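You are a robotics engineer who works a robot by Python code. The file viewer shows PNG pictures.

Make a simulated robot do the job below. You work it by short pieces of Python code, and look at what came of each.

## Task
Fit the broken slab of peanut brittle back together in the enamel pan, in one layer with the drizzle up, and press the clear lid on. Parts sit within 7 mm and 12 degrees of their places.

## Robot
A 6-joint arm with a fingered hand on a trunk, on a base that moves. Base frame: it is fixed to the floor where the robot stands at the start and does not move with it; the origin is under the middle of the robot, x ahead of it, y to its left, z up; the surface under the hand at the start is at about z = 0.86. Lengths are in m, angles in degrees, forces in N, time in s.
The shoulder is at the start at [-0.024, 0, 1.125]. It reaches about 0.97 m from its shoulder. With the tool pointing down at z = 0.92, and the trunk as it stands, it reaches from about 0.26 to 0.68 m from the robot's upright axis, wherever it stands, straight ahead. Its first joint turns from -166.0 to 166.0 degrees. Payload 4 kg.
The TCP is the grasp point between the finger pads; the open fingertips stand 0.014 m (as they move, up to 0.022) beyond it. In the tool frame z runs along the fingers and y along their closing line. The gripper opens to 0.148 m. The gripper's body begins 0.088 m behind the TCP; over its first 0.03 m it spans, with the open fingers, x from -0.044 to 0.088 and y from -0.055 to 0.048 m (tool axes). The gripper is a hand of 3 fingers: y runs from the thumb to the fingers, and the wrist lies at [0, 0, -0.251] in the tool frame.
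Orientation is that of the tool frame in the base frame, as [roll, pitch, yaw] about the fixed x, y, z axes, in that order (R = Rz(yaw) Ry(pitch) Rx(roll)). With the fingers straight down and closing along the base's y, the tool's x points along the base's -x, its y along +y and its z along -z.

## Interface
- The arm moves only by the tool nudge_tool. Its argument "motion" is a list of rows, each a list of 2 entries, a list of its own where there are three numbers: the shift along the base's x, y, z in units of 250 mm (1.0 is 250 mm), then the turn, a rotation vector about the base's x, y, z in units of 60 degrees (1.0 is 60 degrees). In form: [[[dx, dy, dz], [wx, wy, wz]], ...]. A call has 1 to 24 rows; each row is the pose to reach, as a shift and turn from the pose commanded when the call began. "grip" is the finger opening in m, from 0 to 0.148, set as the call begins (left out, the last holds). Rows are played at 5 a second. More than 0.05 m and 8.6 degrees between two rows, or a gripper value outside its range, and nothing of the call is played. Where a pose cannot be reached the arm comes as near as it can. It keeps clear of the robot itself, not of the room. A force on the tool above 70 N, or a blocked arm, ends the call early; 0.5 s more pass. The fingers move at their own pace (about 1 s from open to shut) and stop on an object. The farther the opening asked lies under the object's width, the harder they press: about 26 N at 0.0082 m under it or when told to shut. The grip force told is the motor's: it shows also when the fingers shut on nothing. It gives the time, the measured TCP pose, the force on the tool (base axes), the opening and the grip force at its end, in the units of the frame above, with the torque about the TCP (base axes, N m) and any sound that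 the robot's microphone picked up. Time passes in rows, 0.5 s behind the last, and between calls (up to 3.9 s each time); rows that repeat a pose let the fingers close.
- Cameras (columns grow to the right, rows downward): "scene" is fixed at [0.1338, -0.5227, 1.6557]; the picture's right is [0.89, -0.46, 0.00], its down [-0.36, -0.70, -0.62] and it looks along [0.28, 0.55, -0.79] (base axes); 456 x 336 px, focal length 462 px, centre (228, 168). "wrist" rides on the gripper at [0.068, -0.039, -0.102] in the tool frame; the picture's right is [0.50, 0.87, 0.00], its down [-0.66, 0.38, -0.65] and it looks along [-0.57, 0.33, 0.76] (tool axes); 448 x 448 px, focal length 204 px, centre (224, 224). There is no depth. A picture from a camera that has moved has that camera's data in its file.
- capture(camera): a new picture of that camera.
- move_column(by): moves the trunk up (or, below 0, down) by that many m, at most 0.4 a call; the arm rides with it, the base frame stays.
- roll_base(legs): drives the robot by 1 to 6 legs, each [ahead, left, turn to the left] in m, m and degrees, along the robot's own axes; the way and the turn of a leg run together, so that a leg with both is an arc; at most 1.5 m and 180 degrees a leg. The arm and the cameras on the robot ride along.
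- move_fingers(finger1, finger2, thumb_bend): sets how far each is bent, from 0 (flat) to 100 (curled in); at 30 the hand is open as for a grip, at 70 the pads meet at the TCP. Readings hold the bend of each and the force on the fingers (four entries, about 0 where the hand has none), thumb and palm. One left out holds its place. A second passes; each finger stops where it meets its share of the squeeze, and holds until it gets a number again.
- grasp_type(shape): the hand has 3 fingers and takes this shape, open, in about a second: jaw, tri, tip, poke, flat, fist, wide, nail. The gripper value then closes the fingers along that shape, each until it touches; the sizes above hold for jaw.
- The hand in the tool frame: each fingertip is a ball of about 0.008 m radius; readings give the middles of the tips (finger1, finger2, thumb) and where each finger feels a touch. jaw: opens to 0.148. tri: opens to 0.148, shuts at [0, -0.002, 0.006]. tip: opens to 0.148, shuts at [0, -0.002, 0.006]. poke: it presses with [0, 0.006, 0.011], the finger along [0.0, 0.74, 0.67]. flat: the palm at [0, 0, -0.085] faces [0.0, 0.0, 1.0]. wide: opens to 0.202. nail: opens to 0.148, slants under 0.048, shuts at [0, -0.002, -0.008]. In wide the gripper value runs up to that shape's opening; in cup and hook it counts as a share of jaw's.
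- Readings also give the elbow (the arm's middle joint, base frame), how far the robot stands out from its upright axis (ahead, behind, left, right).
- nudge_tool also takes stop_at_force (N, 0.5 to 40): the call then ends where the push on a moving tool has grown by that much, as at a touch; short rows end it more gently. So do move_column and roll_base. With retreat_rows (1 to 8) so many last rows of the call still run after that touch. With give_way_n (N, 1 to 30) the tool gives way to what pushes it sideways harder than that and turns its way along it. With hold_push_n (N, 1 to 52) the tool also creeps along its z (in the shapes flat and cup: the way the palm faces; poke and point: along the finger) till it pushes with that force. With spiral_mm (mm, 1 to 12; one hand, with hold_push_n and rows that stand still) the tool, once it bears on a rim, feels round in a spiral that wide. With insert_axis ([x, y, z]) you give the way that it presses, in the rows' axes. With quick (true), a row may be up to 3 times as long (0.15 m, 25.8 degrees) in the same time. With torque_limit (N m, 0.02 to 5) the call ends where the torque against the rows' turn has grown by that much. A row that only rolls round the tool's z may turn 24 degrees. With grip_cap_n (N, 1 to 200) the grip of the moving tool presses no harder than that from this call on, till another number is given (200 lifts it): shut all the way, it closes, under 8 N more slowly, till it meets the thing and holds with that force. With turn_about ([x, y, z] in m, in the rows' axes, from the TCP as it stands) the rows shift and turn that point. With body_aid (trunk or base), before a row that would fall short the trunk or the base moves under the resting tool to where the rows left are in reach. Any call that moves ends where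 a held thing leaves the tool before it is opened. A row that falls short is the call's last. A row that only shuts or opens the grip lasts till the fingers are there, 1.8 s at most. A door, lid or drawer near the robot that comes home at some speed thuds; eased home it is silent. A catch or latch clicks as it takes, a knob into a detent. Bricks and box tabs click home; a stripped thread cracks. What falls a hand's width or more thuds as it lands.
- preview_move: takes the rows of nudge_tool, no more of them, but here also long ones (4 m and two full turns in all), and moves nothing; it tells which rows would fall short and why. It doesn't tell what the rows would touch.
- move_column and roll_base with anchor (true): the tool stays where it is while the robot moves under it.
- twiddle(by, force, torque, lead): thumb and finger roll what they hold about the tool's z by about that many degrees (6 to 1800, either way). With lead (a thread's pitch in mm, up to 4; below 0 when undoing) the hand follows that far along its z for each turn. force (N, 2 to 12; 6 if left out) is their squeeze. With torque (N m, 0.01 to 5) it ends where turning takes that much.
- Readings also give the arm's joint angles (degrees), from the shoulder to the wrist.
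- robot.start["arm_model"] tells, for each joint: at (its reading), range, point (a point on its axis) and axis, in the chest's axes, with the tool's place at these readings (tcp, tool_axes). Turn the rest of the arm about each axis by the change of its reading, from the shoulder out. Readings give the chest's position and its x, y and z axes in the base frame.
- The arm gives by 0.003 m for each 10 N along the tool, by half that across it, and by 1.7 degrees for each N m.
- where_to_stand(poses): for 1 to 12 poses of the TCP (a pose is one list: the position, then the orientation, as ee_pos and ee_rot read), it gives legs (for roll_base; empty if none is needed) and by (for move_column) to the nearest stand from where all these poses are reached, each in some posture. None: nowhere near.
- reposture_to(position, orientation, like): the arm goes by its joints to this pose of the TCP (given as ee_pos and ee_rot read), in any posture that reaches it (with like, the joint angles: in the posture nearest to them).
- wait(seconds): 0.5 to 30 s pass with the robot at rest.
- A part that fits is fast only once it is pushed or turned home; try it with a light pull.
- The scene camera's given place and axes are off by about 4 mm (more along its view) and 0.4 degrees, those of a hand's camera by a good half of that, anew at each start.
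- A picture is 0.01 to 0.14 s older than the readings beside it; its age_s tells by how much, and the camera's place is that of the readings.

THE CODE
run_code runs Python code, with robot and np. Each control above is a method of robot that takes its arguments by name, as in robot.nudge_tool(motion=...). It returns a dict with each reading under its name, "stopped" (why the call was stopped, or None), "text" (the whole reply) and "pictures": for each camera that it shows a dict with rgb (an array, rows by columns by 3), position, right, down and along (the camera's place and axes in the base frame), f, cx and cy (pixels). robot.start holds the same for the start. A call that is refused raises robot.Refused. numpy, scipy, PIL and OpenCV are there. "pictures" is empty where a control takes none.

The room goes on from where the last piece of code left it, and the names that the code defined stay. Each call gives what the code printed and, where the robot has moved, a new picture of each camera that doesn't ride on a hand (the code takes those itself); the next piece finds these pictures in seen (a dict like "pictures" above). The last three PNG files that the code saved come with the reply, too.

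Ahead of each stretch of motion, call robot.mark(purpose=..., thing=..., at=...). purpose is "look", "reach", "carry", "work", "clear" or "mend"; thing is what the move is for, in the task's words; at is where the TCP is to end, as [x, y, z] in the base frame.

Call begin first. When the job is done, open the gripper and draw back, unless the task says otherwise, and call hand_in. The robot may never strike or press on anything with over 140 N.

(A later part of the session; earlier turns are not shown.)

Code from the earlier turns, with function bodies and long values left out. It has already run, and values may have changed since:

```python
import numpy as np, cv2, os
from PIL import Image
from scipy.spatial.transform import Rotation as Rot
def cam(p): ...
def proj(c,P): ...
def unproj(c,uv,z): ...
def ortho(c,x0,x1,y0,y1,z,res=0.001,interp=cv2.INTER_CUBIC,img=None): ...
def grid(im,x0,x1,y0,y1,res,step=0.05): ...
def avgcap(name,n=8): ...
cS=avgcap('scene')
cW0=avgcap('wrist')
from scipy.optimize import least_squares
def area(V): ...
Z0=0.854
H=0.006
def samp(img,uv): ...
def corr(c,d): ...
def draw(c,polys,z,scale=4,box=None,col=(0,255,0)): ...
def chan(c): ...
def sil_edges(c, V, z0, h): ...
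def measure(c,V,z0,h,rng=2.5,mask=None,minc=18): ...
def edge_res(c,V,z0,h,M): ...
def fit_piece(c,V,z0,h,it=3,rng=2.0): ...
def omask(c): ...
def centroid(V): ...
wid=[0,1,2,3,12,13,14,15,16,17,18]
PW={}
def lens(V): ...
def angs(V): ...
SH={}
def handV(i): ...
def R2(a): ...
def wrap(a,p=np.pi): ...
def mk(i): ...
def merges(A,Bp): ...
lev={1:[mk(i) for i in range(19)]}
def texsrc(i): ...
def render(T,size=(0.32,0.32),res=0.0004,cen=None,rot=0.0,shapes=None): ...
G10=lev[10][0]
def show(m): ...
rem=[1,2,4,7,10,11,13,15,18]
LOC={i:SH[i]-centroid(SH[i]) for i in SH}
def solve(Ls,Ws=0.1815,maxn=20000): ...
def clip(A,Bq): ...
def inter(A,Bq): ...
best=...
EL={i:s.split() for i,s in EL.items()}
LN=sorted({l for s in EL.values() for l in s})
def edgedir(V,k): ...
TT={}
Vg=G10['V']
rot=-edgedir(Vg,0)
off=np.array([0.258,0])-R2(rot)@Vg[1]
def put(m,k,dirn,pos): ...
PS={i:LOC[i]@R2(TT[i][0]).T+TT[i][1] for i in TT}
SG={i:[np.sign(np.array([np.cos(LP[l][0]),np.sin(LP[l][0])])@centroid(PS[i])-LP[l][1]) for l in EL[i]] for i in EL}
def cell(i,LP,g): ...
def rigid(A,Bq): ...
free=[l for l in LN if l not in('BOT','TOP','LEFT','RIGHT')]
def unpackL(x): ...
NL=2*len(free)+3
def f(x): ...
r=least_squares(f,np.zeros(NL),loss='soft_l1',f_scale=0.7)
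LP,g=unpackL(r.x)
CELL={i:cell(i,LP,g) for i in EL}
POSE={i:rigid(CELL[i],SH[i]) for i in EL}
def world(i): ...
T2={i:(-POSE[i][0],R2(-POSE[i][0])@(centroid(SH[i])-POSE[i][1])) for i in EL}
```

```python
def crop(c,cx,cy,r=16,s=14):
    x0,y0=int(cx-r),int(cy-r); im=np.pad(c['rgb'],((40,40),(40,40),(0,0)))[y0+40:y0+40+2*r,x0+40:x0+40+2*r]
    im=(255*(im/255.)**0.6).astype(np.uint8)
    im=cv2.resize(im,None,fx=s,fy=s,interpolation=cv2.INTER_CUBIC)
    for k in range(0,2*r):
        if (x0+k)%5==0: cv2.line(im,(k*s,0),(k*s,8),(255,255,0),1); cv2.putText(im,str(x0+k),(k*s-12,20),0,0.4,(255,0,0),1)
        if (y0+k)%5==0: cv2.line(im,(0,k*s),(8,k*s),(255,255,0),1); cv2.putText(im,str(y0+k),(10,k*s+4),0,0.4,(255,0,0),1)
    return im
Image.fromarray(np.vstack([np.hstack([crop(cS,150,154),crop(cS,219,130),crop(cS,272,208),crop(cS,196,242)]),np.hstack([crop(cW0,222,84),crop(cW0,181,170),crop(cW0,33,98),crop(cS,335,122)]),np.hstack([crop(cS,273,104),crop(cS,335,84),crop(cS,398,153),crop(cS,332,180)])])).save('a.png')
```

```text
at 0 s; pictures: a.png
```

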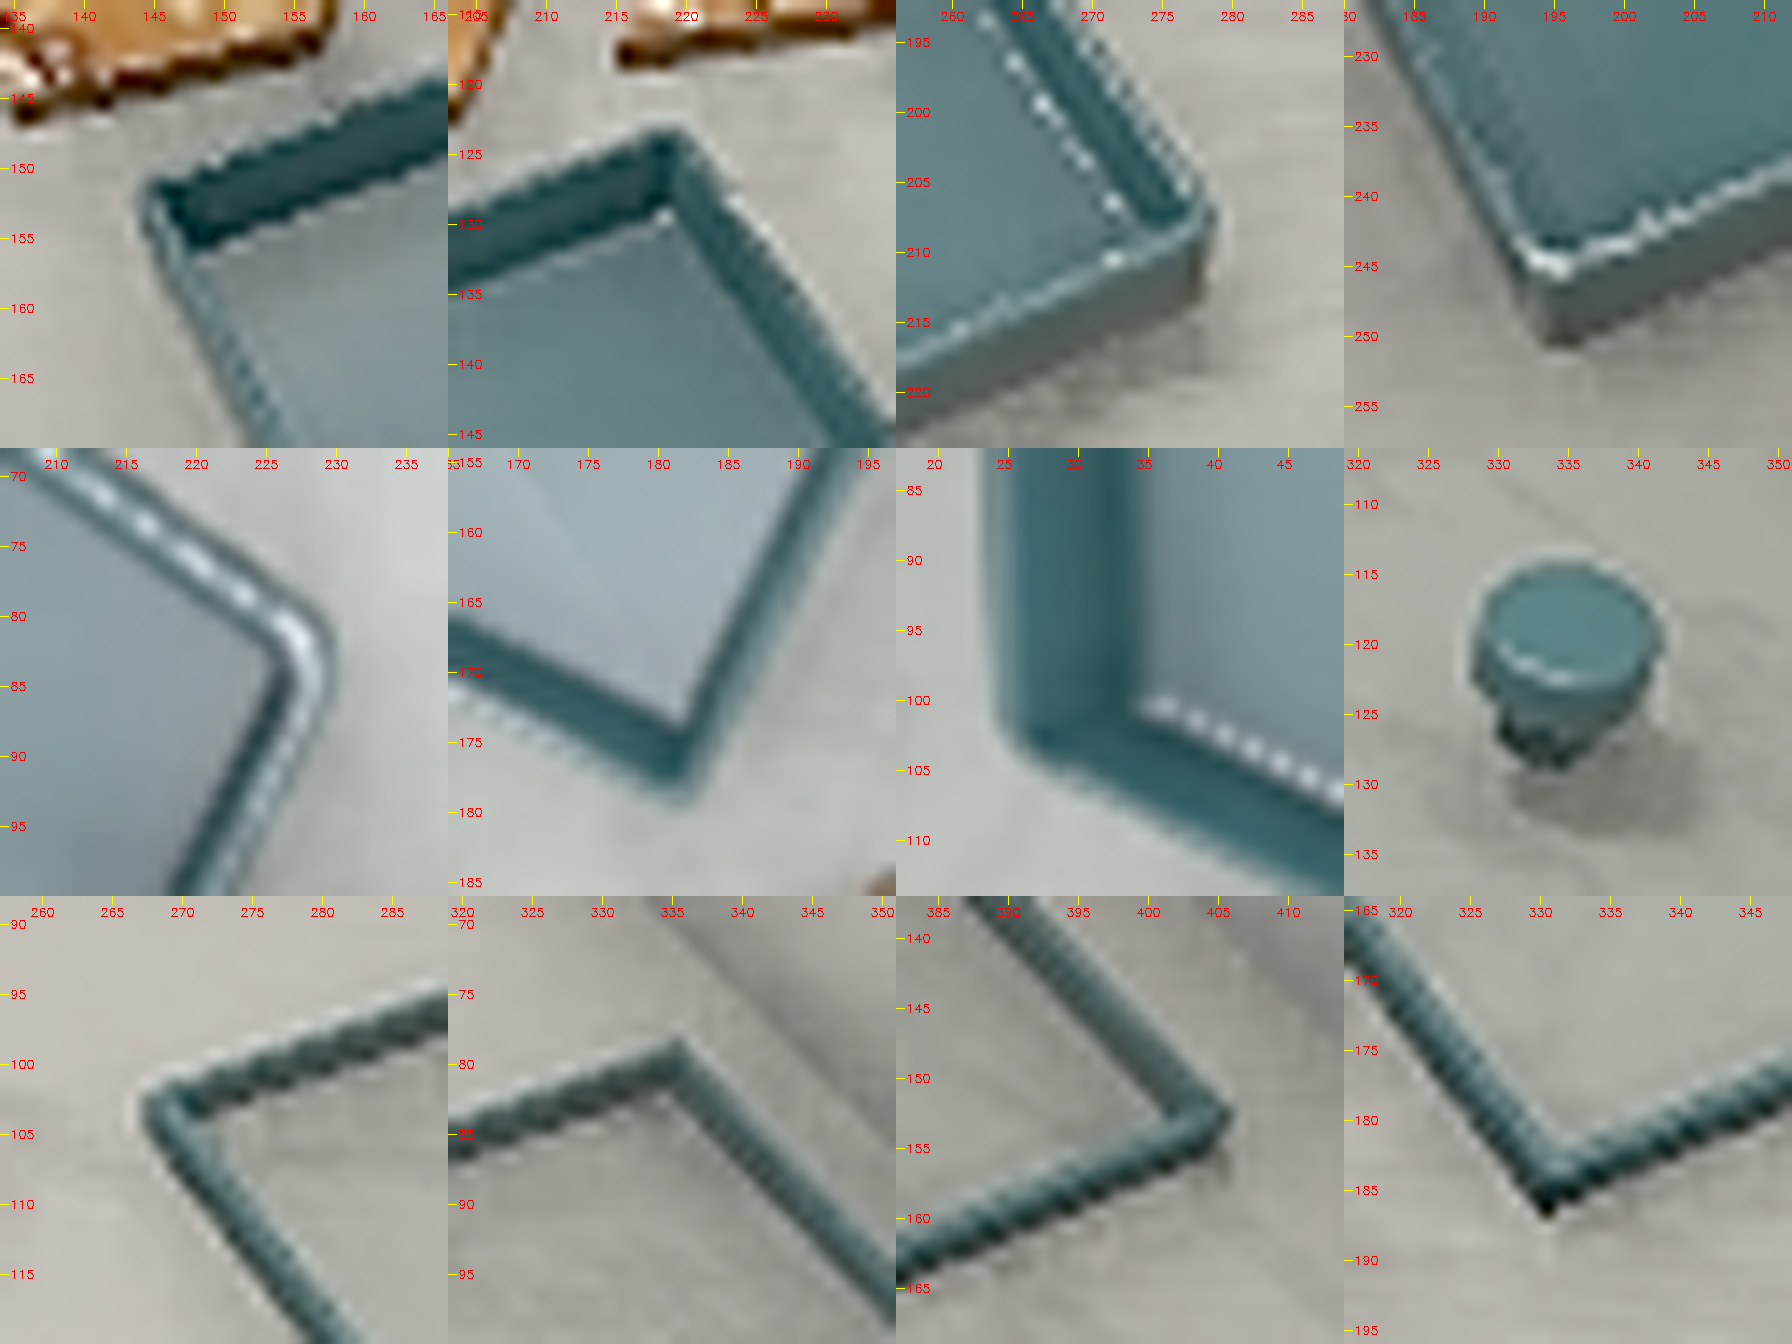

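```python
def corrW(c,dm,dv):
    # dm: mount error in camera axes, dv: per view error in base axes
    c2=dict(c); c2['pos']=c['pos']+dm[:3]@c['R']+dv[:3]
    c2['R']=Rot.from_rotvec(dm[3:]).as_matrix().T@c['R']@Rot.from_rotvec(dv[3:]).as_matrix().T; return c2
ST=dict(dS=np.zeros(6),dM=np.zeros(6),z0=Z0,h=H,g=0.0003,bias={'scene':0.,'wrist':0.})
chan(cS);chan(cW0)
VIEWS=[dict(c=cS,kind='scene',ids=list(range(19)),dv=np.zeros(6),mask=None),dict(c=cW0,kind='wrist',ids=wid,dv=np.zeros(6),mask=None)]
def vcam(v,S=None):
    S=S or ST
    return corr(v['c'],S['dS']) if v['kind']=='scene' else corrW(v['c'],S['dM'],v['dv'])
def remeasure(v,rng=1.5):
    c=vcam(v); v['M']={i:measure(c,world(i),ST['z0'],ST['h'],rng,v['mask']) for i in v['ids']}
VIEWS[0]['M']={i:measure(cS,world(i),Z0,H,1.5) for i in range(19)}
VIEWS[1]['M']={}
for i in wid:
    th,t=rigid(CELL[i],PW[i]); VIEWS[1]['M'][i]=measure(cW0,CELL[i]@R2(th).T+t,Z0,H,1.8)
def bundle(z0prior=(0.857,0.006),hprior=(0.006,0.002),verbose=True,nfev=25):
    global LP,CELL,POSE
    nv=len(VIEWS); ce={i:centroid(CELL[i]) for i in EL}; cw={i:R2(POSE[i][0])@ce[i]+POSE[i][1] for i in EL}
    sc=np.r_[[1e-3]*3,[1e-3]*3]
    def un(x):
        L,g=unpackL(x[:NL]); g+=ST['g']; o=NL
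        P={}
        for i in EL:
            a=POSE[i][0]+x[o]*0.01; P[i]=(a,cw[i]+x[o+1:o+3]*1e-3-R2(a)@ce[i]); o+=3
        S=dict(dS=ST['dS']+x[o:o+6]*sc,dM=ST['dM']+x[o+6:o+12]*sc,z0=ST['z0']+x[o+12]*1e-3,h=ST['h']+x[o+13]*1e-3,g=g,bias={'scene':ST['bias']['scene']+x[o+14]*.1,'wrist':ST['bias']['wrist']+x[o+15]*.1}); o+=16
        dv=[VIEWS[k]['dv']+x[o+6*k:o+6*k+6]*sc for k in range(nv)]
        return L,P,S,dv
    def f(x):
        L,P,S,dv=un(x); Wd={i:cell(i,L,S['g'])@R2(P[i][0]).T+P[i][1] for i in EL}; r=[]
        for k,v in enumerate(VIEWS):
            c=vcam({**v,'dv':dv[k]},S)
            for i,M in v['M'].items():
                if len(M):
                    e=(edge_res(c,Wd[i],S['z0'],S['h'],M)+S['bias'][v['kind']])/0.25
                    r.append(np.sign(e)*np.sqrt(2*np.log1p(e*e/1.5)*0.75)*0.6)
        r.append(S['dS']/np.r_[[0.004]*3,[0.007]*3]); r.append(S['dM']/np.r_[[0.0022]*3,[0.004]*3])
        r.append([(S['z0']-z0prior[0])/z0prior[1],(S['h']-hprior[0])/hprior[1],S['bias']['scene']/0.2,S['bias']['wrist']/0.2,S['g']/0.001])
        for d in dv: r.append(d/np.r_[[0.0003]*3,[0.001]*3])
        r.append(x[:NL+57]*0.02)
        return np.concatenate(r)
    r=least_squares(f,np.zeros(NL+57+16+6*nv),max_nfev=nfev)
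    L,P,S,dv=un(r.x); LP=L; POSE=P; ST.update(S); CELL={i:cell(i,LP,ST['g']) for i in EL}
    for v,d in zip(VIEWS,dv): v['dv']=d
    cov=np.linalg.inv(r.jac.T@r.jac); sd=np.sqrt(np.diag(cov))
    if verbose:
        print('slab',round(LP['RIGHT'][1]*1e3,1),round(LP['TOP'][1]*1e3,1),'g',round(ST['g']*1e3,2),'+-',sd[NL-1].round(2),'z0',round(ST['z0'],4),'+-',sd[NL+57+12].round(2),'h',round(ST['h']*1e3,2),ST['bias'])
        print('dS',(ST['dS']*1e3).round(1),'dM',(ST['dM']*1e3).round(1),sd[NL+57+6:NL+57+12].round(1),'rms',np.sqrt(np.mean(r.fun**2)).round(2))
bundle()
for k in range(2):
    for v in VIEWS: remeasure(v,1.2)
    bundle()
c1,c2=vcam(VIEWS[0]),vcam(VIEWS[1])
def tri(obs):
    r=least_squares(lambda P:np.concatenate([proj(c,P)-uv for c,uv in obs]),[0.4,0,0.86]); return r.x.round(4),r.fun.round(2)
print('floor',tri([(c1,(218.7,128.7)),(c2,(181.7,174.7))]))
for a,b in [((144,151),(230.5,82)),((219.5,122.7),(181.3,179.8)),((279.2,207),(24,104))]: print('rim',tri([(c1,a),(c2,b)]))
for uv in [(181.7,174.7),(34.2,101.0),(225.3,82.5)]: print(unproj(c2,uv,ST['z0']+0.002).round(4))
Image.fromarray(draw(c1,{i:world(i) for i in EL},ST['z0']+ST['h'],5,(105,50,400,320))).save('a.png')
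Image.fromarray(draw(c2,{i:world(i) for i in EL},ST['z0']+ST['h'],5,(0,60,320,280))).save('b.png')
```

```text
slab 258.6 180.0 g -0.04 +- 0.27 z0 0.857 +- 3.05 h 6.3 {'scene': np.float64(-0.037185203426318134), 'wrist': np.float64(-0.093616961190917)}
dS [-0.1 -1.4 -2.1  7.8  5.7 -2.1] dM [ 0.1  0.7 -0.3 -3.5 -1.2 -1.9] [2.1 2.  2.  2.9 3.2 2.9] rms 0.46
slab 260.2 180.9 g 0.05 +- 0.27 z0 0.857 +- 3.05 h 6.29 {'scene': np.float64(-0.03661883465601308), 'wrist': np.float64(-0.09243852702351545)}
dS [-0.5 -1.2 -2.2  7.9  5.6 -2.2] dM [ 0.2  0.7 -0.3 -3.5 -0.6 -1.7] [2.1 2.  2.  2.9 3.2 2.9] rms 0.4
slab 260.6 181.0 g 0.07 +- 0.27 z0 0.857 +- 3.05 h 6.31 {'scene': np.float64(-0.03938155576901025), 'wrist': np.float64(-0.09539630417536615)}
dS [-0.6 -1.2 -2.1  7.8  5.4 -2.2] dM [ 0.2  0.7 -0.2 -3.6 -0.6 -1.9] [2.1 2.  2.  2.9 3.2 2.9] rms 0.4
floor (array([0.4515, 0.1487, 0.8633]), array([ 0.27, -0.29,  0.1 , -0.33]))
rim (array([0.2671, 0.1528, 0.8781]), array([-0.49,  0.17, -0.21,  0.23]))
rim (array([0.4547, 0.1515, 0.8784]), array([-0.  ,  0.01, -0.  ,  0.01]))
rim (array([ 0.4542, -0.1139,  0.8796]), array([-0.12,  0.11, -0.04,  0.12]))
[0.4547 0.1491 0.859 ]
[ 0.4525 -0.1125  0.859 ]
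[0.2729 0.1476 0.859 ]
at 0 s; pictures: a.png, b.png
```

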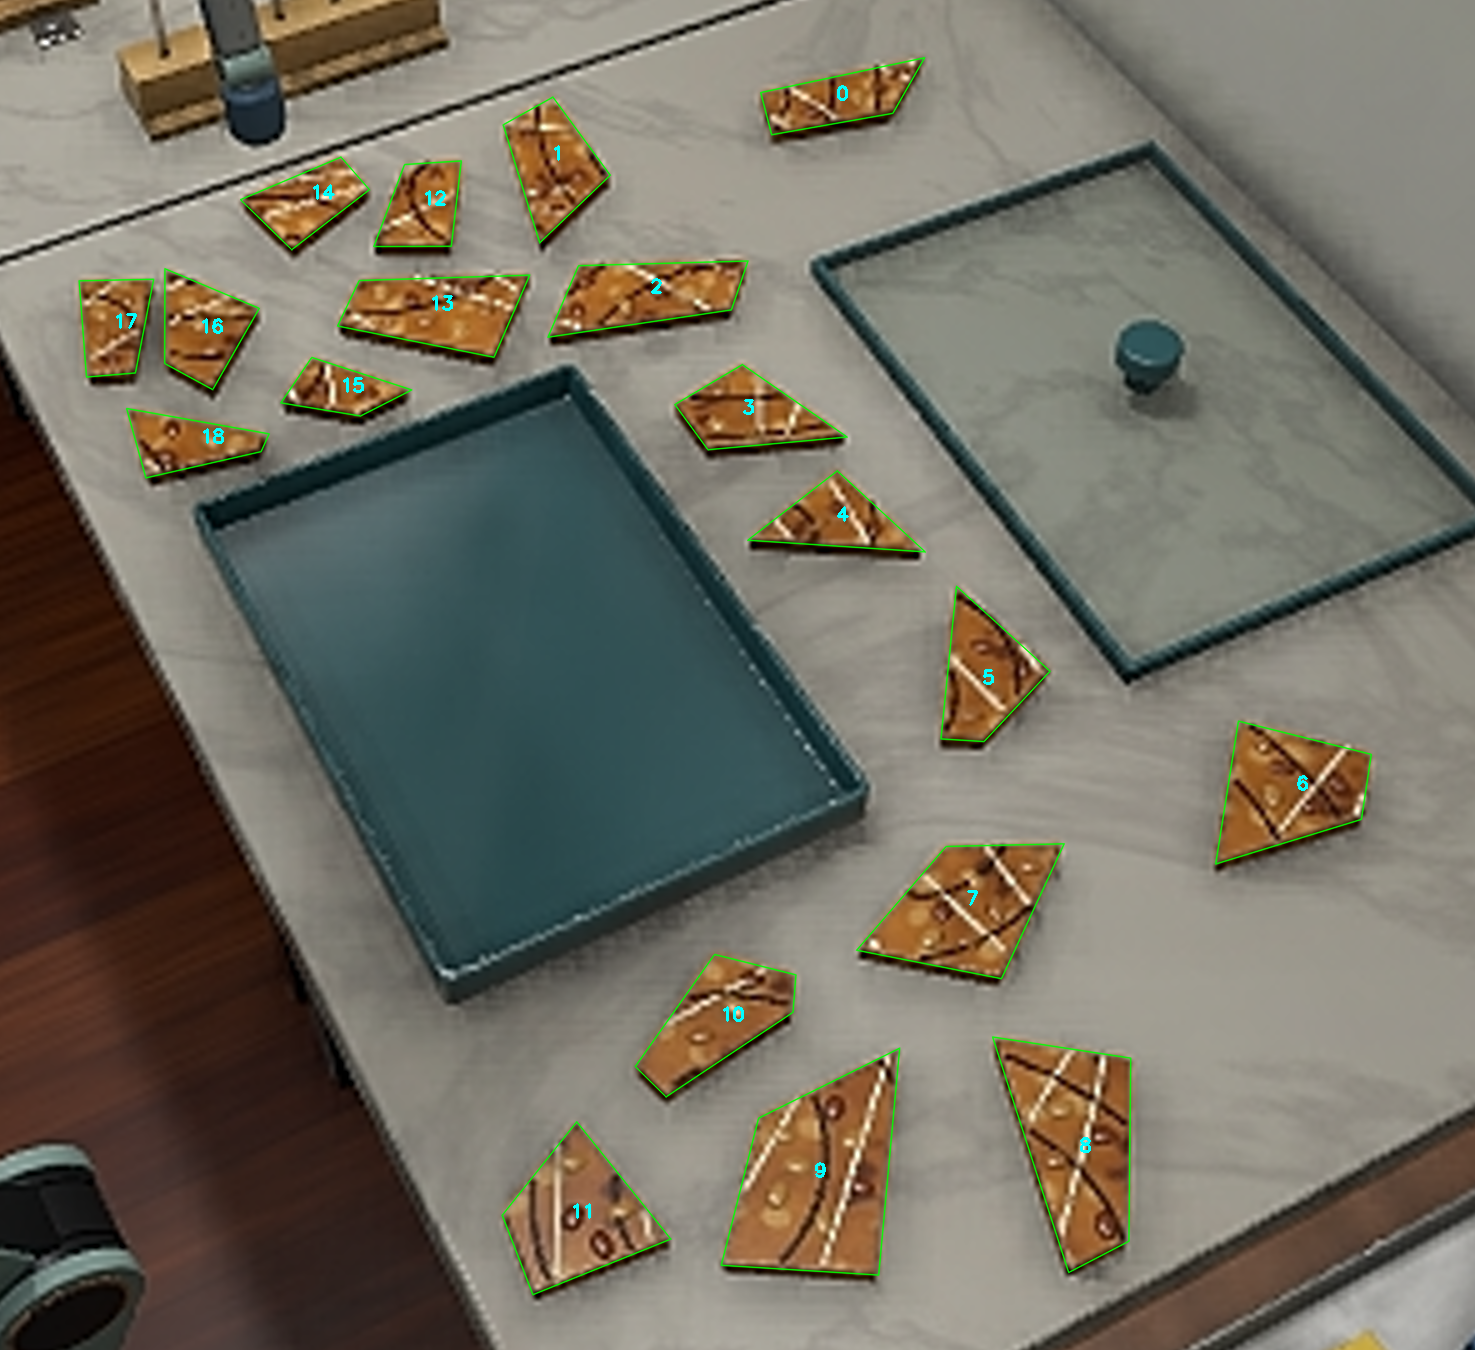

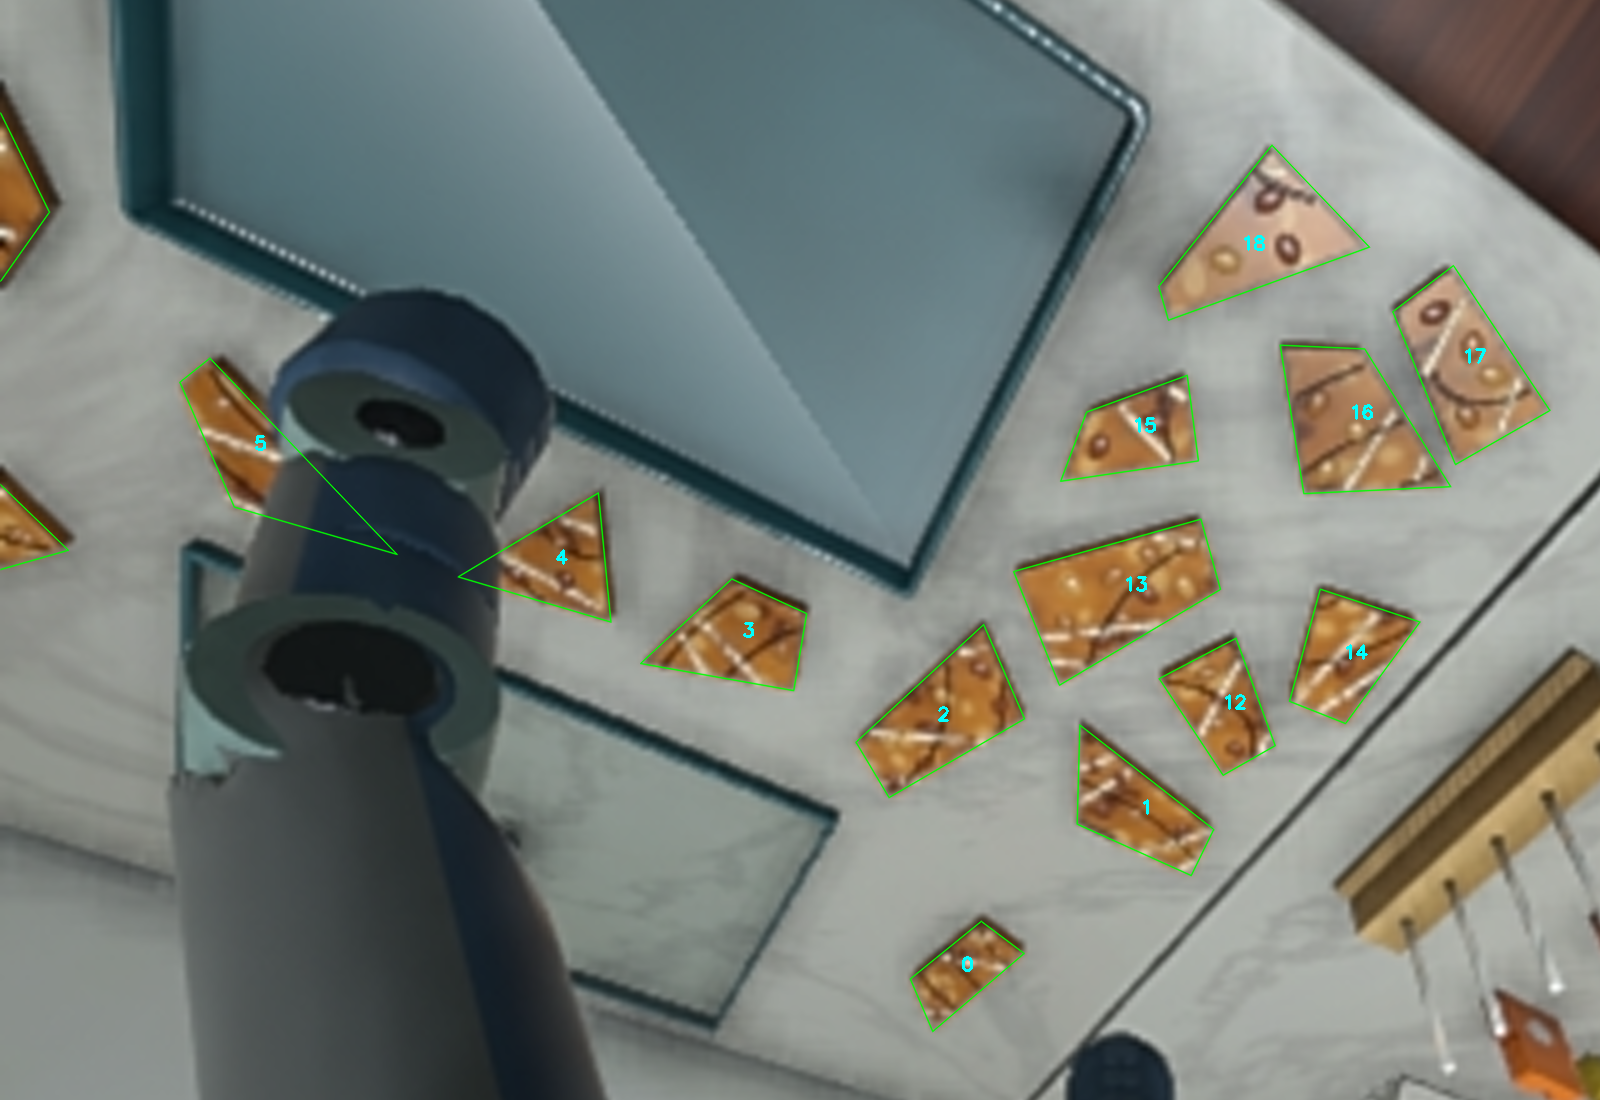

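```python
RB=0.008
FANG=np.radians([30,150,270])   # finger1,finger2,thumb in tool xy
def dist_poly(P,p):
    A=P; E=np.roll(P,-1,0)-P; L2=(E**2).sum(1); s=np.clip(((p-A)*E).sum(1)/L2,0,1)
    d=np.linalg.norm(A+s[:,None]*E-p,axis=1).min()
    ins=((E[:,0]*(p[1]-A[:,1])-E[:,1]*(p[0]-A[:,0]))>0).all()
    return -d if ins else d
import itertools
def grasps(V,rb=RB,step=3):
    E=np.roll(V,-1,0)-V; Ln=np.linalg.norm(E,axis=1); Tn=E/Ln[:,None]; N=np.c_[Tn[:,1],-Tn[:,0]]; d=(N*V).sum(1); com=centroid(V); out=[]
    for ps in range(0,120,step):
        U=np.array([[np.cos(a),np.sin(a)] for a in np.radians(ps+np.array([0,120,240]))])
        for es in itertools.product(range(len(V)),repeat=3):
            if len(set(es))<3: continue
            es=list(es); cb=(N[es]*U).sum(1)
            if cb.min()<np.cos(np.radians(48)): continue
            A=np.c_[N[es],cb]
            if abs(np.linalg.det(A))<0.1: continue
            x=np.linalg.solve(A,d[es]+rb); c,r=x[:2],x[2]
            tips=c+r*U; cp=tips-rb*N[es]; s=((cp-V[es])*Tn[es]).sum(1); mg=np.minimum(s,Ln[es]-s).min()
            if mg<0.003: continue
            out.append(dict(ps=ps,es=es,c=c,r=r,tips=tips,beta=np.degrees(np.arccos(cb.min())),mg=mg,com=-dist_poly(cp,com),U=U))
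    return out
Ls,Ws=LP['RIGHT'][1],LP['TOP'][1]
GR={i:grasps(CELL[i]) for i in EL}
def wallclr(g): t=g['tips']; return min(t[:,0].min(),t[:,1].min(),Ls-t[:,0].max(),Ws-t[:,1].max())
def pickclr(i,g,gone=(),extra=0.003):
    t=(g['c']+(g['r']+extra)*g['U'])@R2(POSE[i][0]).T+POSE[i][1]
    pan=np.array([[0.268,-0.117],[0.457,-0.117],[0.457,0.153],[0.268,0.153]])
    return min([(min(dist_poly(world(j),p) for p in t),j) for j in EL if j!=i and j not in gone]+[(min(dist_poly(pan,p) for p in t)-0.002,-1)])
for i in EL:
    print('piece',i,'rot',round(np.degrees(wrap(-np.pi/2-POSE[i][0],2*np.pi))))
    for es in sorted({tuple(sorted(g['es'])) for g in GR[i]}):
        gs=[g for g in GR[i] if tuple(sorted(g['es']))==es]; g=min(gs,key=lambda g:g['beta']); pc=pickclr(i,g)
        print('    ',[EL[i][e] for e in g['es']],'beta %.0f r %.1f mg %.1f com %.1f wall %.1f pick %.1f(%d) n=%d'%(g['beta'],g['r']*1e3,g['mg']*1e3,g['com']*1e3,wallclr(g)*1e3,pc[0]*1e3,pc[1],len(gs)))
p0=np.array(robot.start['ee_pos'])
for tgt in [(0.665,0.27,0.875),(0.68,0.03,0.89),(0.285,0.0,0.875),(0.6,-0.2,0.875),(0.27,-0.22,0.875)]:
    print(tgt,robot.preview_move(motion=[[list((np.array(tgt)-p0)/0.25),[0,0,0]]])['text'])
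```

```text
piece 0 rot 52
     ['I', 'D', 'H'] beta 33 r 29.7 mg 16.5 com -4.0 wall 16.2 pick 83.0(1) n=11
     ['I', 'TOP', 'D'] beta 36 r 30.0 mg 23.7 com 0.4 wall -7.9 pick 107.8(2) n=10
piece 1 rot 14
     ['D', 'N', 'BOT'] beta 30 r 32.4 mg 27.5 com 5.4 wall -7.9 pick 17.9(12) n=13
     ['N', 'L', 'BOT'] beta 37 r 32.7 mg 12.5 com -2.0 wall -7.9 pick 19.2(12) n=7
piece 2 rot 44
     ['L', 'M', 'BOT'] beta 27 r 32.6 mg 21.8 com -1.2 wall -7.9 pick 10.3(13) n=15
     ['K', 'M', 'L'] beta 36 r 31.8 mg 12.5 com -6.8 wall 32.9 pick 37.0(3) n=8
piece 3 rot 111
     ['TOP', 'I', 'G'] beta 27 r 33.8 mg 3.3 com 7.8 wall -7.9 pick 21.4(-1) n=8
     ['TOP', 'I', 'H'] beta 19 r 31.3 mg 11.3 com 7.4 wall -7.9 pick 33.5(4) n=14
piece 4 rot 74
     ['D', 'R', 'K'] beta 12 r 26.0 mg 24.7 com 7.8 wall 64.7 pick 26.5(3) n=24
piece 5 rot -106
     ['C', 'D', 'A'] beta 46 r 31.9 mg 5.0 com 4.5 wall 44.3 pick 37.5(-1) n=1
     ['E', 'C', 'A'] beta 21 r 27.8 mg 23.5 com 7.9 wall 42.9 pick 52.2(-1) n=18
piece 6 rot -44
     ['RIGHT', 'F', 'C'] beta 43 r 40.9 mg 3.3 com 14.0 wall -7.9 pick 69.5(5) n=2
     ['TOP', 'F', 'C'] beta 15 r 33.3 mg 13.3 com 9.6 wall -7.9 pick 67.2(7) n=17
piece 7 rot -112
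     ['K', 'L', 'N'] beta 25 r 34.4 mg 8.1 com 11.3 wall 29.5 pick 18.8(-1) n=15
     ['D', 'K', 'N'] beta 37 r 37.3 mg 8.6 com 12.1 wall 24.1 pick 28.7(-1) n=8
piece 8 rot -52
     ['F', 'G', 'C'] beta 40 r 29.6 mg 8.7 com -9.3 wall 40.2 pick 41.4(9) n=5
     ['TOP', 'G', 'F'] beta 21 r 31.1 mg 24.5 com 1.3 wall -7.9 pick 26.7(7) n=18
piece 9 rot -53
     ['RIGHT', 'E', 'A'] beta 27 r 38.0 mg 5.7 com 11.6 wall -7.9 pick 21.4(10) n=10
     ['C', 'E', 'RIGHT'] beta 37 r 39.7 mg 20.3 com 14.3 wall -7.9 pick 20.0(11) n=7
piece 10 rot -14
     ['R', 'Q', 'K'] beta 42 r 25.8 mg 6.7 com -4.5 wall 37.0 pick 18.3(9) n=4
     ['D', 'Q', 'R'] beta 48 r 29.9 mg 5.0 com 3.7 wall 27.6 pick 17.0(9) n=1
     ['O', 'Q', 'R'] beta 24 r 26.6 mg 9.8 com 1.0 wall 27.6 pick 17.9(9) n=12
piece 11 rot -84
     ['Q', 'LEFT', 'K'] beta 39 r 34.8 mg 3.6 com 8.9 wall -7.9 pick 21.1(10) n=2
     ['Q', 'O', 'K'] beta 16 r 30.2 mg 8.3 com 9.9 wall 2.8 pick 27.5(10) n=12
piece 12 rot 149
     ['H', 'J', 'G'] beta 27 r 28.2 mg 17.6 com 4.0 wall 32.5 pick 2.9(14) n=14
     ['G', 'J', 'C'] beta 36 r 28.9 mg 11.7 com 2.9 wall 54.8 pick 7.7(14) n=8
piece 13 rot -137
     ['K', 'LEFT', 'M'] beta 39 r 36.1 mg 14.5 com 3.4 wall -7.9 pick 12.2(12) n=6
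     ['M', 'LEFT', 'BOT'] beta 21 r 34.4 mg 28.3 com 6.0 wall -7.9 pick 10.0(2) n=18
piece 14 rot 174
     ['A', 'B', 'RIGHT'] beta 21 r 29.8 mg 18.8 com 9.4 wall -7.9 pick 11.7(12) n=17
     ['RIGHT', 'B', 'BOT'] beta 39 r 33.9 mg 11.1 com 12.8 wall -7.9 pick 16.9(12) n=7
piece 15 rot 82
     ['D', 'P', 'O'] beta 25 r 24.4 mg 9.8 com 5.8 wall 2.1 pick 16.3(13) n=13
     ['D', 'TOP', 'P'] beta 36 r 25.5 mg 7.4 com 4.8 wall -7.9 pick 14.7(13) n=6
piece 16 rot -28
     ['B', 'D', 'BOT'] beta 42 r 34.9 mg 3.8 com 10.9 wall -7.9 pick -2.2(17) n=2
     ['A', 'D', 'B'] beta 22 r 29.8 mg 17.2 com 9.6 wall 7.6 pick 0.1(17) n=18
piece 17 rot -32
     ['J', 'D', 'C'] beta 36 r 26.4 mg 11.4 com -2.2 wall 62.6 pick -1.1(16) n=7
     ['J', 'H', 'D'] beta 24 r 26.5 mg 17.6 com 1.1 wall 53.4 pick -1.2(16) n=15
piece 18 rot 41
     ['P', 'LEFT', 'O'] beta 17 r 25.2 mg 21.9 com 4.0 wall -7.9 pick 9.8(16) n=20
     ['TOP', 'LEFT', 'P'] beta 46 r 25.1 mg 3.3 com -4.3 wall -7.9 pick 10.5(16) n=1
(0.665, 0.27, 0.875) would fall short: row 1 (row 1: the arm is stretched; short by 0.02 m and 0.0 degrees; no clear posture reaches the last pose from here; it does with the base 0.1 m ahead and 0.0 to the left; it does with the tool turned by [21.0, -21.0, 0.0] degrees about the base axes; with body_aid the robot looks for a place from which the rows are in reach)
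fingertips at the last pose, as now bent (base frame): [[0.594, 0.311, 0.869], [0.736, 0.311, 0.869], [0.665, 0.188, 0.869]]
(0.68, 0.03, 0.89) every row is in reach
fingertips at the last pose, as now bent (base frame): [[0.609, 0.071, 0.884], [0.751, 0.071, 0.884], [0.68, -0.052, 0.884]]
(0.285, 0.0, 0.875) every row is in reach
fingertips at the last pose, as now bent (base frame): [[0.214, 0.041, 0.869], [0.356, 0.041, 0.869], [0.285, -0.082, 0.869]]
(0.6, -0.2, 0.875) every row is in reach
fingertips at the last pose, as now bent (base frame): [[0.529, -0.159, 0.869], [0.671, -0.159, 0.869], [0.6, -0.282, 0.869]]
(0.27, -0.22, 0.875) every row is in reach
fingertips at the last pose, as now bent (base frame): [[0.199, -0.179, 0.869], [0.341, -0.179, 0.869], [0.27, -0.302, 0.869]]
at 0 s; pictures: scene
```

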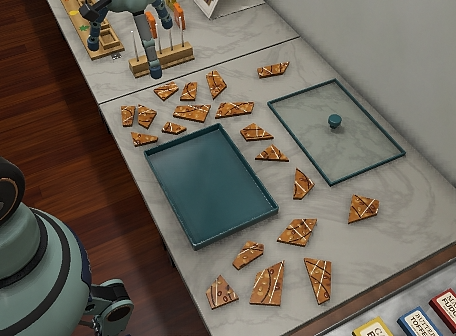

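```python
for i in EL: print(i,centroid(world(i)).round(3),end='; ')
poses=[[0.668,0.272,0.872,180,0,180],[0.668,0.272,0.93,180,0,180],[0.685,0.028,0.885,180,0,180],[0.685,0.028,0.95,180,0,180],[0.61,-0.19,0.872,180,0,180],[0.29,0.0,0.875,180,0,180],[0.29,0.06,0.875,180,0,180],[0.29,0.06,0.95,180,0,180],[0.275,0.2,0.872,180,0,180],[0.275,-0.22,0.872,180,0,180],[0.44,-0.28,0.872,180,0,180]]
print(robot.where_to_stand(poses=poses)['text'])
for tgt in [(0.25,0.0,0.875),(0.23,0.0,0.875),(0.21,0,0.875),(0.25,0,0.95),(0.23,0,0.95),(0.69,0,0.872),(0.70,0,0.872),(0.69,0,0.93),(0.68,0,0.93)]:
    print(tgt,robot.preview_move(motion=[[list((np.array(tgt)-p0)/0.25),[0,0,0]]])['text'].split('\n')[0])
```

```text
0 [0.672 0.271]; 1 [0.516 0.296]; 2 [0.514 0.19 ]; 3 [0.519 0.097]; 4 [0.521 0.023]; 5 [ 0.533 -0.079]; 6 [ 0.611 -0.186]; 7 [ 0.465 -0.172]; 8 [ 0.447 -0.272]; 9 [ 0.357 -0.242]; 10 [ 0.354 -0.169]; 11 [ 0.271 -0.214]; 12 [0.444 0.298]; 13 [0.42  0.227]; 14 [0.394 0.329]; 15 [0.357 0.201]; 16 [0.314 0.27 ]; 17 [0.278 0.292]; 18 [0.282 0.203]; legs: None
by: None
(0.25, 0.0, 0.875) would fall short: row 1 (row 1: joint 3 at its end (1 is at the shoulder); short by 0.012 m and 0.0 degrees; the last pose is in reach with the trunk moved by -0.05 m; with body_aid the robot looks for a place from which the rows are in reach)
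(0.23, 0.0, 0.875) would fall short: row 1 (row 1: joint 3 at its end (1 is at the shoulder); short by 0.07 m and 0.0 degrees; the last pose is in reach with the trunk moved by -0.1 m; with body_aid the robot looks for a place from which the rows are in reach)
(0.21, 0, 0.875) would fall short: row 1 (row 1: joint 3 at its end (1 is at the shoulder); short by 0.099 m and 0.0 degrees; the last pose is in reach with the trunk moved by -0.15 m; with body_aid the robot looks for a place from which the rows are in reach)
(0.25, 0, 0.95) every row is in reach
(0.23, 0, 0.95) would fall short: row 1 (row 1: joint 3 at its end (1 is at the shoulder); short by 0.023 m and 0.0 degrees; the last pose is in reach with the trunk moved by -0.05 m; with body_aid the robot looks for a place from which the rows are in reach)
(0.69, 0, 0.872) every row is in reach
(0.7, 0, 0.872) every row is in reach
(0.69, 0, 0.93) every row is in reach
(0.68, 0, 0.93) every row is in reach
at 0 s; pictures: scene
```

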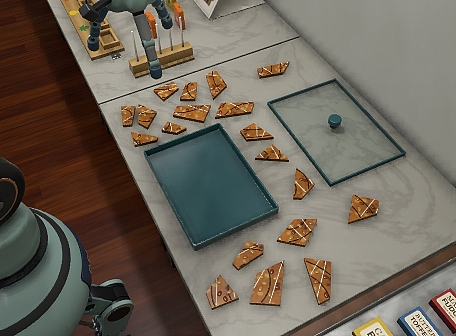

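```python
robot.mark(purpose='reach',thing='brittle piece (near left corner piece)',at=[0.304,0.275,1.142])
r=robot.roll_base(legs=[[0,0.11,0]]); print(r['text'])
cW1=avgcap('wrist',4)
Image.fromarray(draw(corrW(cW1,ST['dM'],np.zeros(6)),{i:world(i) for i in EL},ST['z0']+ST['h'],3)).save('a.png')
```

```text
time: 2.0
ee_pos: [0.304, 0.2745, 1.1414]
ee_rot: [-180.0, 0.0, 179.9]
force: [-0.3, 0.0, 0.5]
moment: [0.01, 0.0, 0.03]
width: 0.148
grasp_force: 0.1
shape: jaw
bend: [30.0, 30.0, 30.0]
finger forces: [0.1, 0.0, 0.0, 0.1, 0.0, 0.1]
fingertips: [[0.0712, 0.0412, 0.0066], [-0.0718, 0.0412, 0.0058], [-0.0006, -0.082, 0.0062]]
joint angles: [-29.6, -7.0, 0.0, 114.4, -4.1, 66.0, -58.9]
elbow: [0.0163, 0.1048, 1.498]
trunk travel left (down, up): [-0.275, 0.042]
robot x, y, heading: [-0.0004, 0.1093, 0.1]
stands out: [0.386, 0.278, 0.351, 0.26]
chest position: [-0.0542, 0.1103, 1.129]
chest axes: [[0.9912, -0.0001, -0.1322], [0.0001, 1.0, -0.0002], [0.1322, 0.0002, 0.9912]]
at 2 s; pictures: scene, a.png
```

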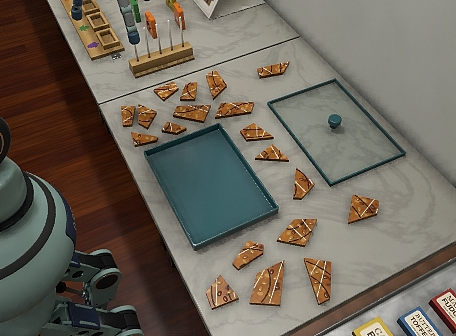

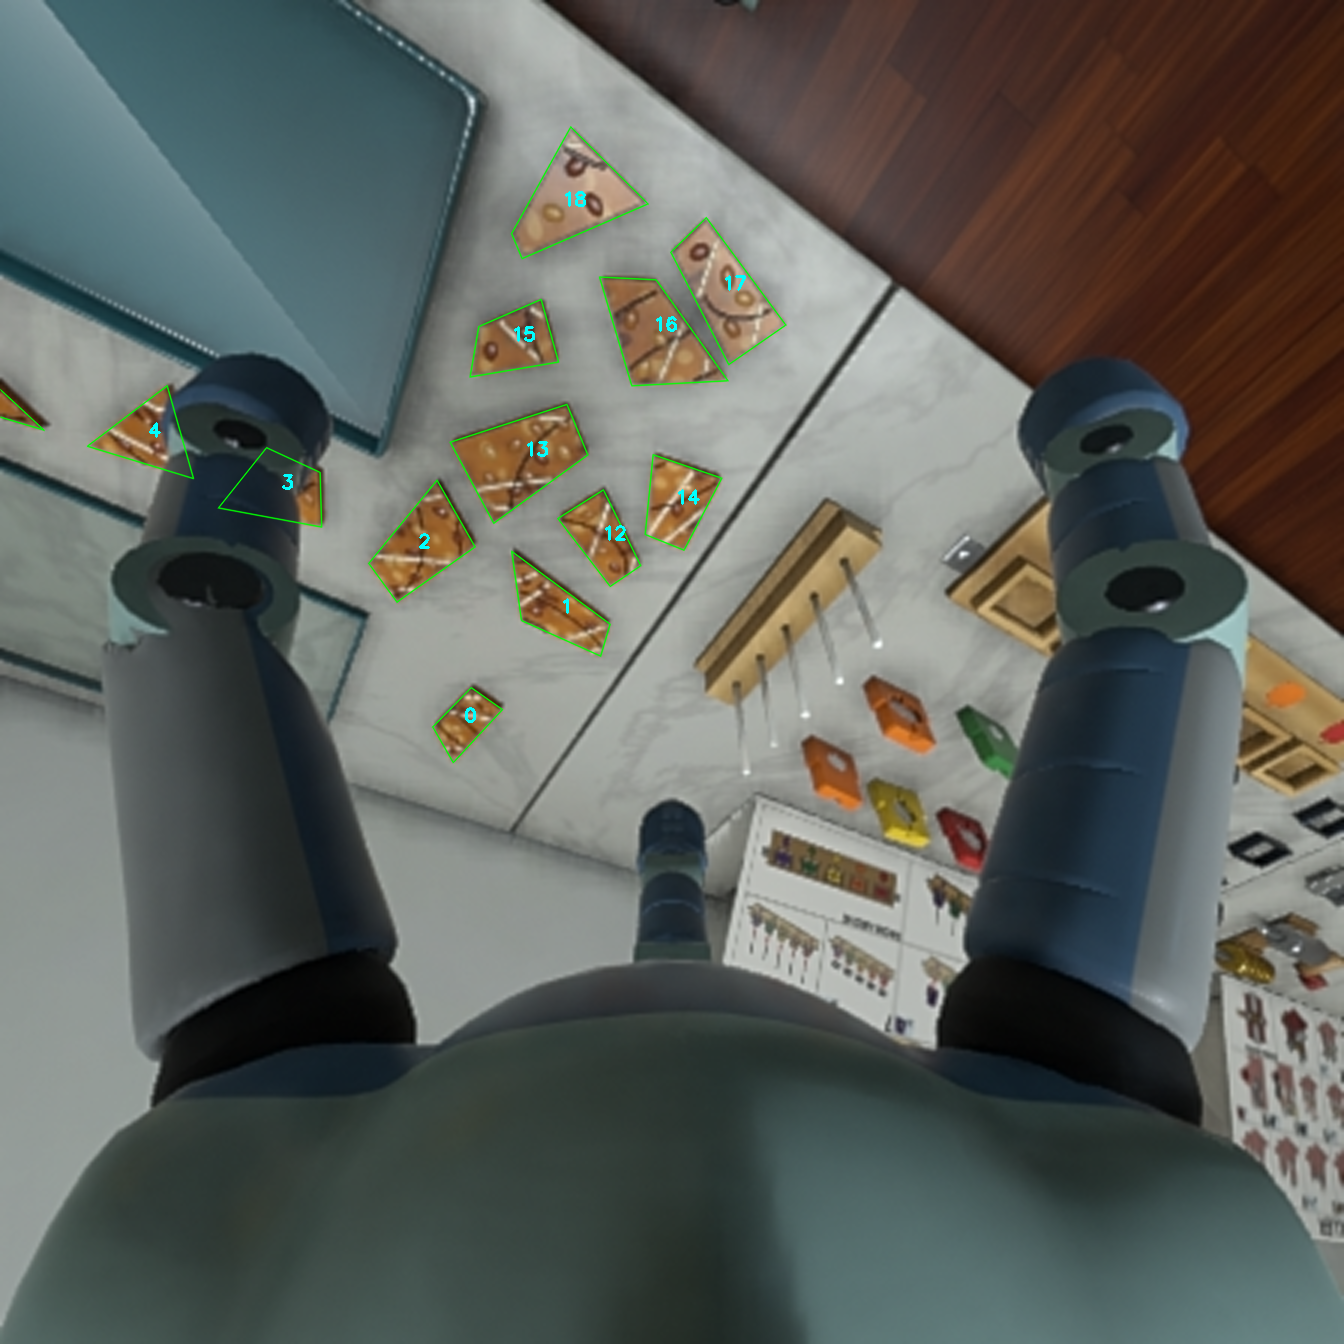

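```python
def Rq(q): return Rot.from_rotvec(np.radians([q[4],q[5],0]))*Rot.from_euler('xyz',[180,0,q[3]],degrees=True)
CMD=np.array([0.3038,0.2743,1.142,179.95,0,0]); LAST=r
def Q(x,y,z,yaw,tx=0,ty=0): return np.array([x,y,z,yaw,tx,ty],float)
def rows_for(qs,base=None):
    b=CMD if base is None else base; R0=Rq(b).inv()
    return [[list(map(float,(q[:3]-b[:3])/0.25)),list(map(float,np.degrees((Rq(q)*R0).as_rotvec())/60))] for q in qs]
def path(way,v=0.045,w=8.2,rad=0.015,acc=0.5,vend=None):
    pts=[CMD.copy()]+[np.array(p,float) for p in way]
    dense=[pts[0]]
    cost=lambda d:max(np.linalg.norm(d[:3])/v,np.linalg.norm(d[3:])/w)
    for k in range(1,len(pts)):
        if k<len(pts)-1:
            a,b,c=pts[k-1],pts[k],pts[k+1]
            la=np.linalg.norm((b-a)[:3])+1e-9; lc=np.linalg.norm((c-b)[:3])+1e-9
            p=b+(a-b)*min(0.5,rad/la); n=b+(c-b)*min(0.5,rad/lc)
            dense+=[(1-t)**2*p+2*t*(1-t)*b+t*t*n for t in np.linspace(0,1,9)]
        else: dense.append(pts[k])
    dense=np.array(dense); s=np.r_[0,np.cumsum([cost(d)+1e-9 for d in np.diff(dense,axis=0)])]; S=s[-1]
    n=1
    while True:
        sp=np.minimum(1,np.minimum(np.arange(1,n+1),np.arange(n,0,-1))*acc)
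        if sp.sum()>=S: break
        n+=1
    ss=np.cumsum(sp)/sp.sum()*S
    return [np.array([np.interp(x,s,dense[:,j]) for j in range(6)]) for x in ss]
def meas(r):
    R=Rot.from_euler('xyz',r['ee_rot'],degrees=True); z=R.apply([0,0,1]); ax=np.cross([0,0,-1],z); t=np.degrees(ax*np.arcsin(min(1,np.linalg.norm(ax)))/(np.linalg.norm(ax)+1e-12))
    x=(Rot.from_rotvec(np.radians(t)).inv()*R).apply([1,0,0]); yaw=np.degrees(np.arctan2(x[1],x[0])); yaw=CMD[3]+wrap(yaw-CMD[3],360)
    return np.array([*r['ee_pos'],yaw,t[0],t[1]])
def brief(r):
    m=meas(r); print('t',r['time'],'stop',r['stopped'],'cmd',CMD.round(4).tolist(),'err',((m-CMD)*[1e3,1e3,1e3,1,1,1]).round(1).tolist(),'F',r['force'],'w',r['width'],'gf',r['grasp_force'],'bend',r['bend'],'ff',r['finger forces'],'j7',r['joint angles'][-1])
    for l in r['text'].split('\n'):
        if 'sound' in l or 'short' in l or 'touch' in l: print('   ',l)
def play(qs,quiet=False,**kw):
    global CMD,LAST
    qs=list(qs)
    while qs:
        n=len(qs) if len(qs)<=24 else (len(qs)+1)//2 if len(qs)<=48 else 24
        part,qs=qs[:n],qs[n:]
        r=robot.nudge_tool(motion=rows_for(part),**kw); LAST=r; CMD=part[-1].copy()
        if r['stopped']: break
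    if not quiet or r['stopped']: brief(r)
    return r
def go(*way,v=0.045,rad=0.015,**kw): return play(path(way,v=v,rad=rad),**kw)
def shot(n=3):
    c=avgcap('wrist',n); chan(c); c['cmd']=CMD.copy(); c['tips']=np.array(LAST['fingertips']); c['meas']=meas(LAST); return c
def gworld(i,g):
    c=R2(POSE[i][0])@g['c']+POSE[i][1]; return c,(np.degrees(POSE[i][0])+g['ps']+30)%120
g=[x for x in GR[13] if sorted(x['es'])==[1,2,3]]
for x in g: print(x['ps'],round(x['beta']),round(x['r']*1e3,1),round(x['com']*1e3,1),[round(v*1e3,1) for v in pickclr(13,x)[:1]],round(gworld(13,x)[1]))
G13=min(g,key=lambda x:x['beta']); c,yw=gworld(13,G13); print(c,yw)
```

```text
12 48 38.0 8.4 [np.float64(11.8)] 89
15 45 37.1 8.1 [np.float64(11.4)] 92
18 42 36.4 7.9 [np.float64(11.2)] 95
21 39 35.8 7.6 [np.float64(11.3)] 98
24 36 35.3 7.4 [np.float64(10.4)] 101
27 33 34.9 7.1 [np.float64(9.9)] 104
30 30 34.6 6.8 [np.float64(9.9)] 107
33 27 34.5 6.6 [np.float64(9.9)] 110
36 24 34.4 6.3 [np.float64(10.0)] 113
39 21 34.4 6.0 [np.float64(10.0)] 116
42 24 34.5 5.8 [np.float64(10.0)] 119
45 27 34.7 5.5 [np.float64(10.1)] 2
48 30 35.0 5.3 [np.float64(10.2)] 5
51 33 35.4 5.1 [np.float64(10.2)] 8
54 36 35.9 4.8 [np.float64(10.3)] 11
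57 39 36.5 4.6 [np.float64(10.4)] 14
60 42 37.3 4.5 [np.float64(10.5)] 17
63 45 38.2 4.3 [np.float64(10.6)] 20
[0.42743614 0.22110201] 115.76573341799347
at 2 s; pictures: none, as the robot has not moved
```

```python
robot.mark(purpose='reach',thing='brittle piece 13',at=[c[0],c[1],0.878])
r=go(Q(c[0],c[1],0.97,yw),grip=0.060); print(r['fingertips'])
cW2=shot(4)
Image.fromarray(draw(corrW(cW2,ST['dM'],np.zeros(6)),{i:world(i) for i in EL},ST['z0']+ST['h'],3)).save('a.png')
```

```text
t 4.2 stop None cmd [0.4274, 0.2211, 0.97, 115.7657, 0.0, 0.0] err [-0.5, 0.1, 0.3, -0.2, -0.0, 0.1] F [-0.7, -0.3, 0.2] w 0.0584 gf 0.0 bend [55.0, 55.0, 54.0] ff [0.1, 0.1, 0.1, 0.0, 0.1, 0.0] j7 -9.3
[[0.0314, 0.0177, 0.0051], [-0.0312, 0.0184, 0.0045], [0.0006, -0.0369, 0.0062]]
at 4 s; pictures: scene, a.png
```

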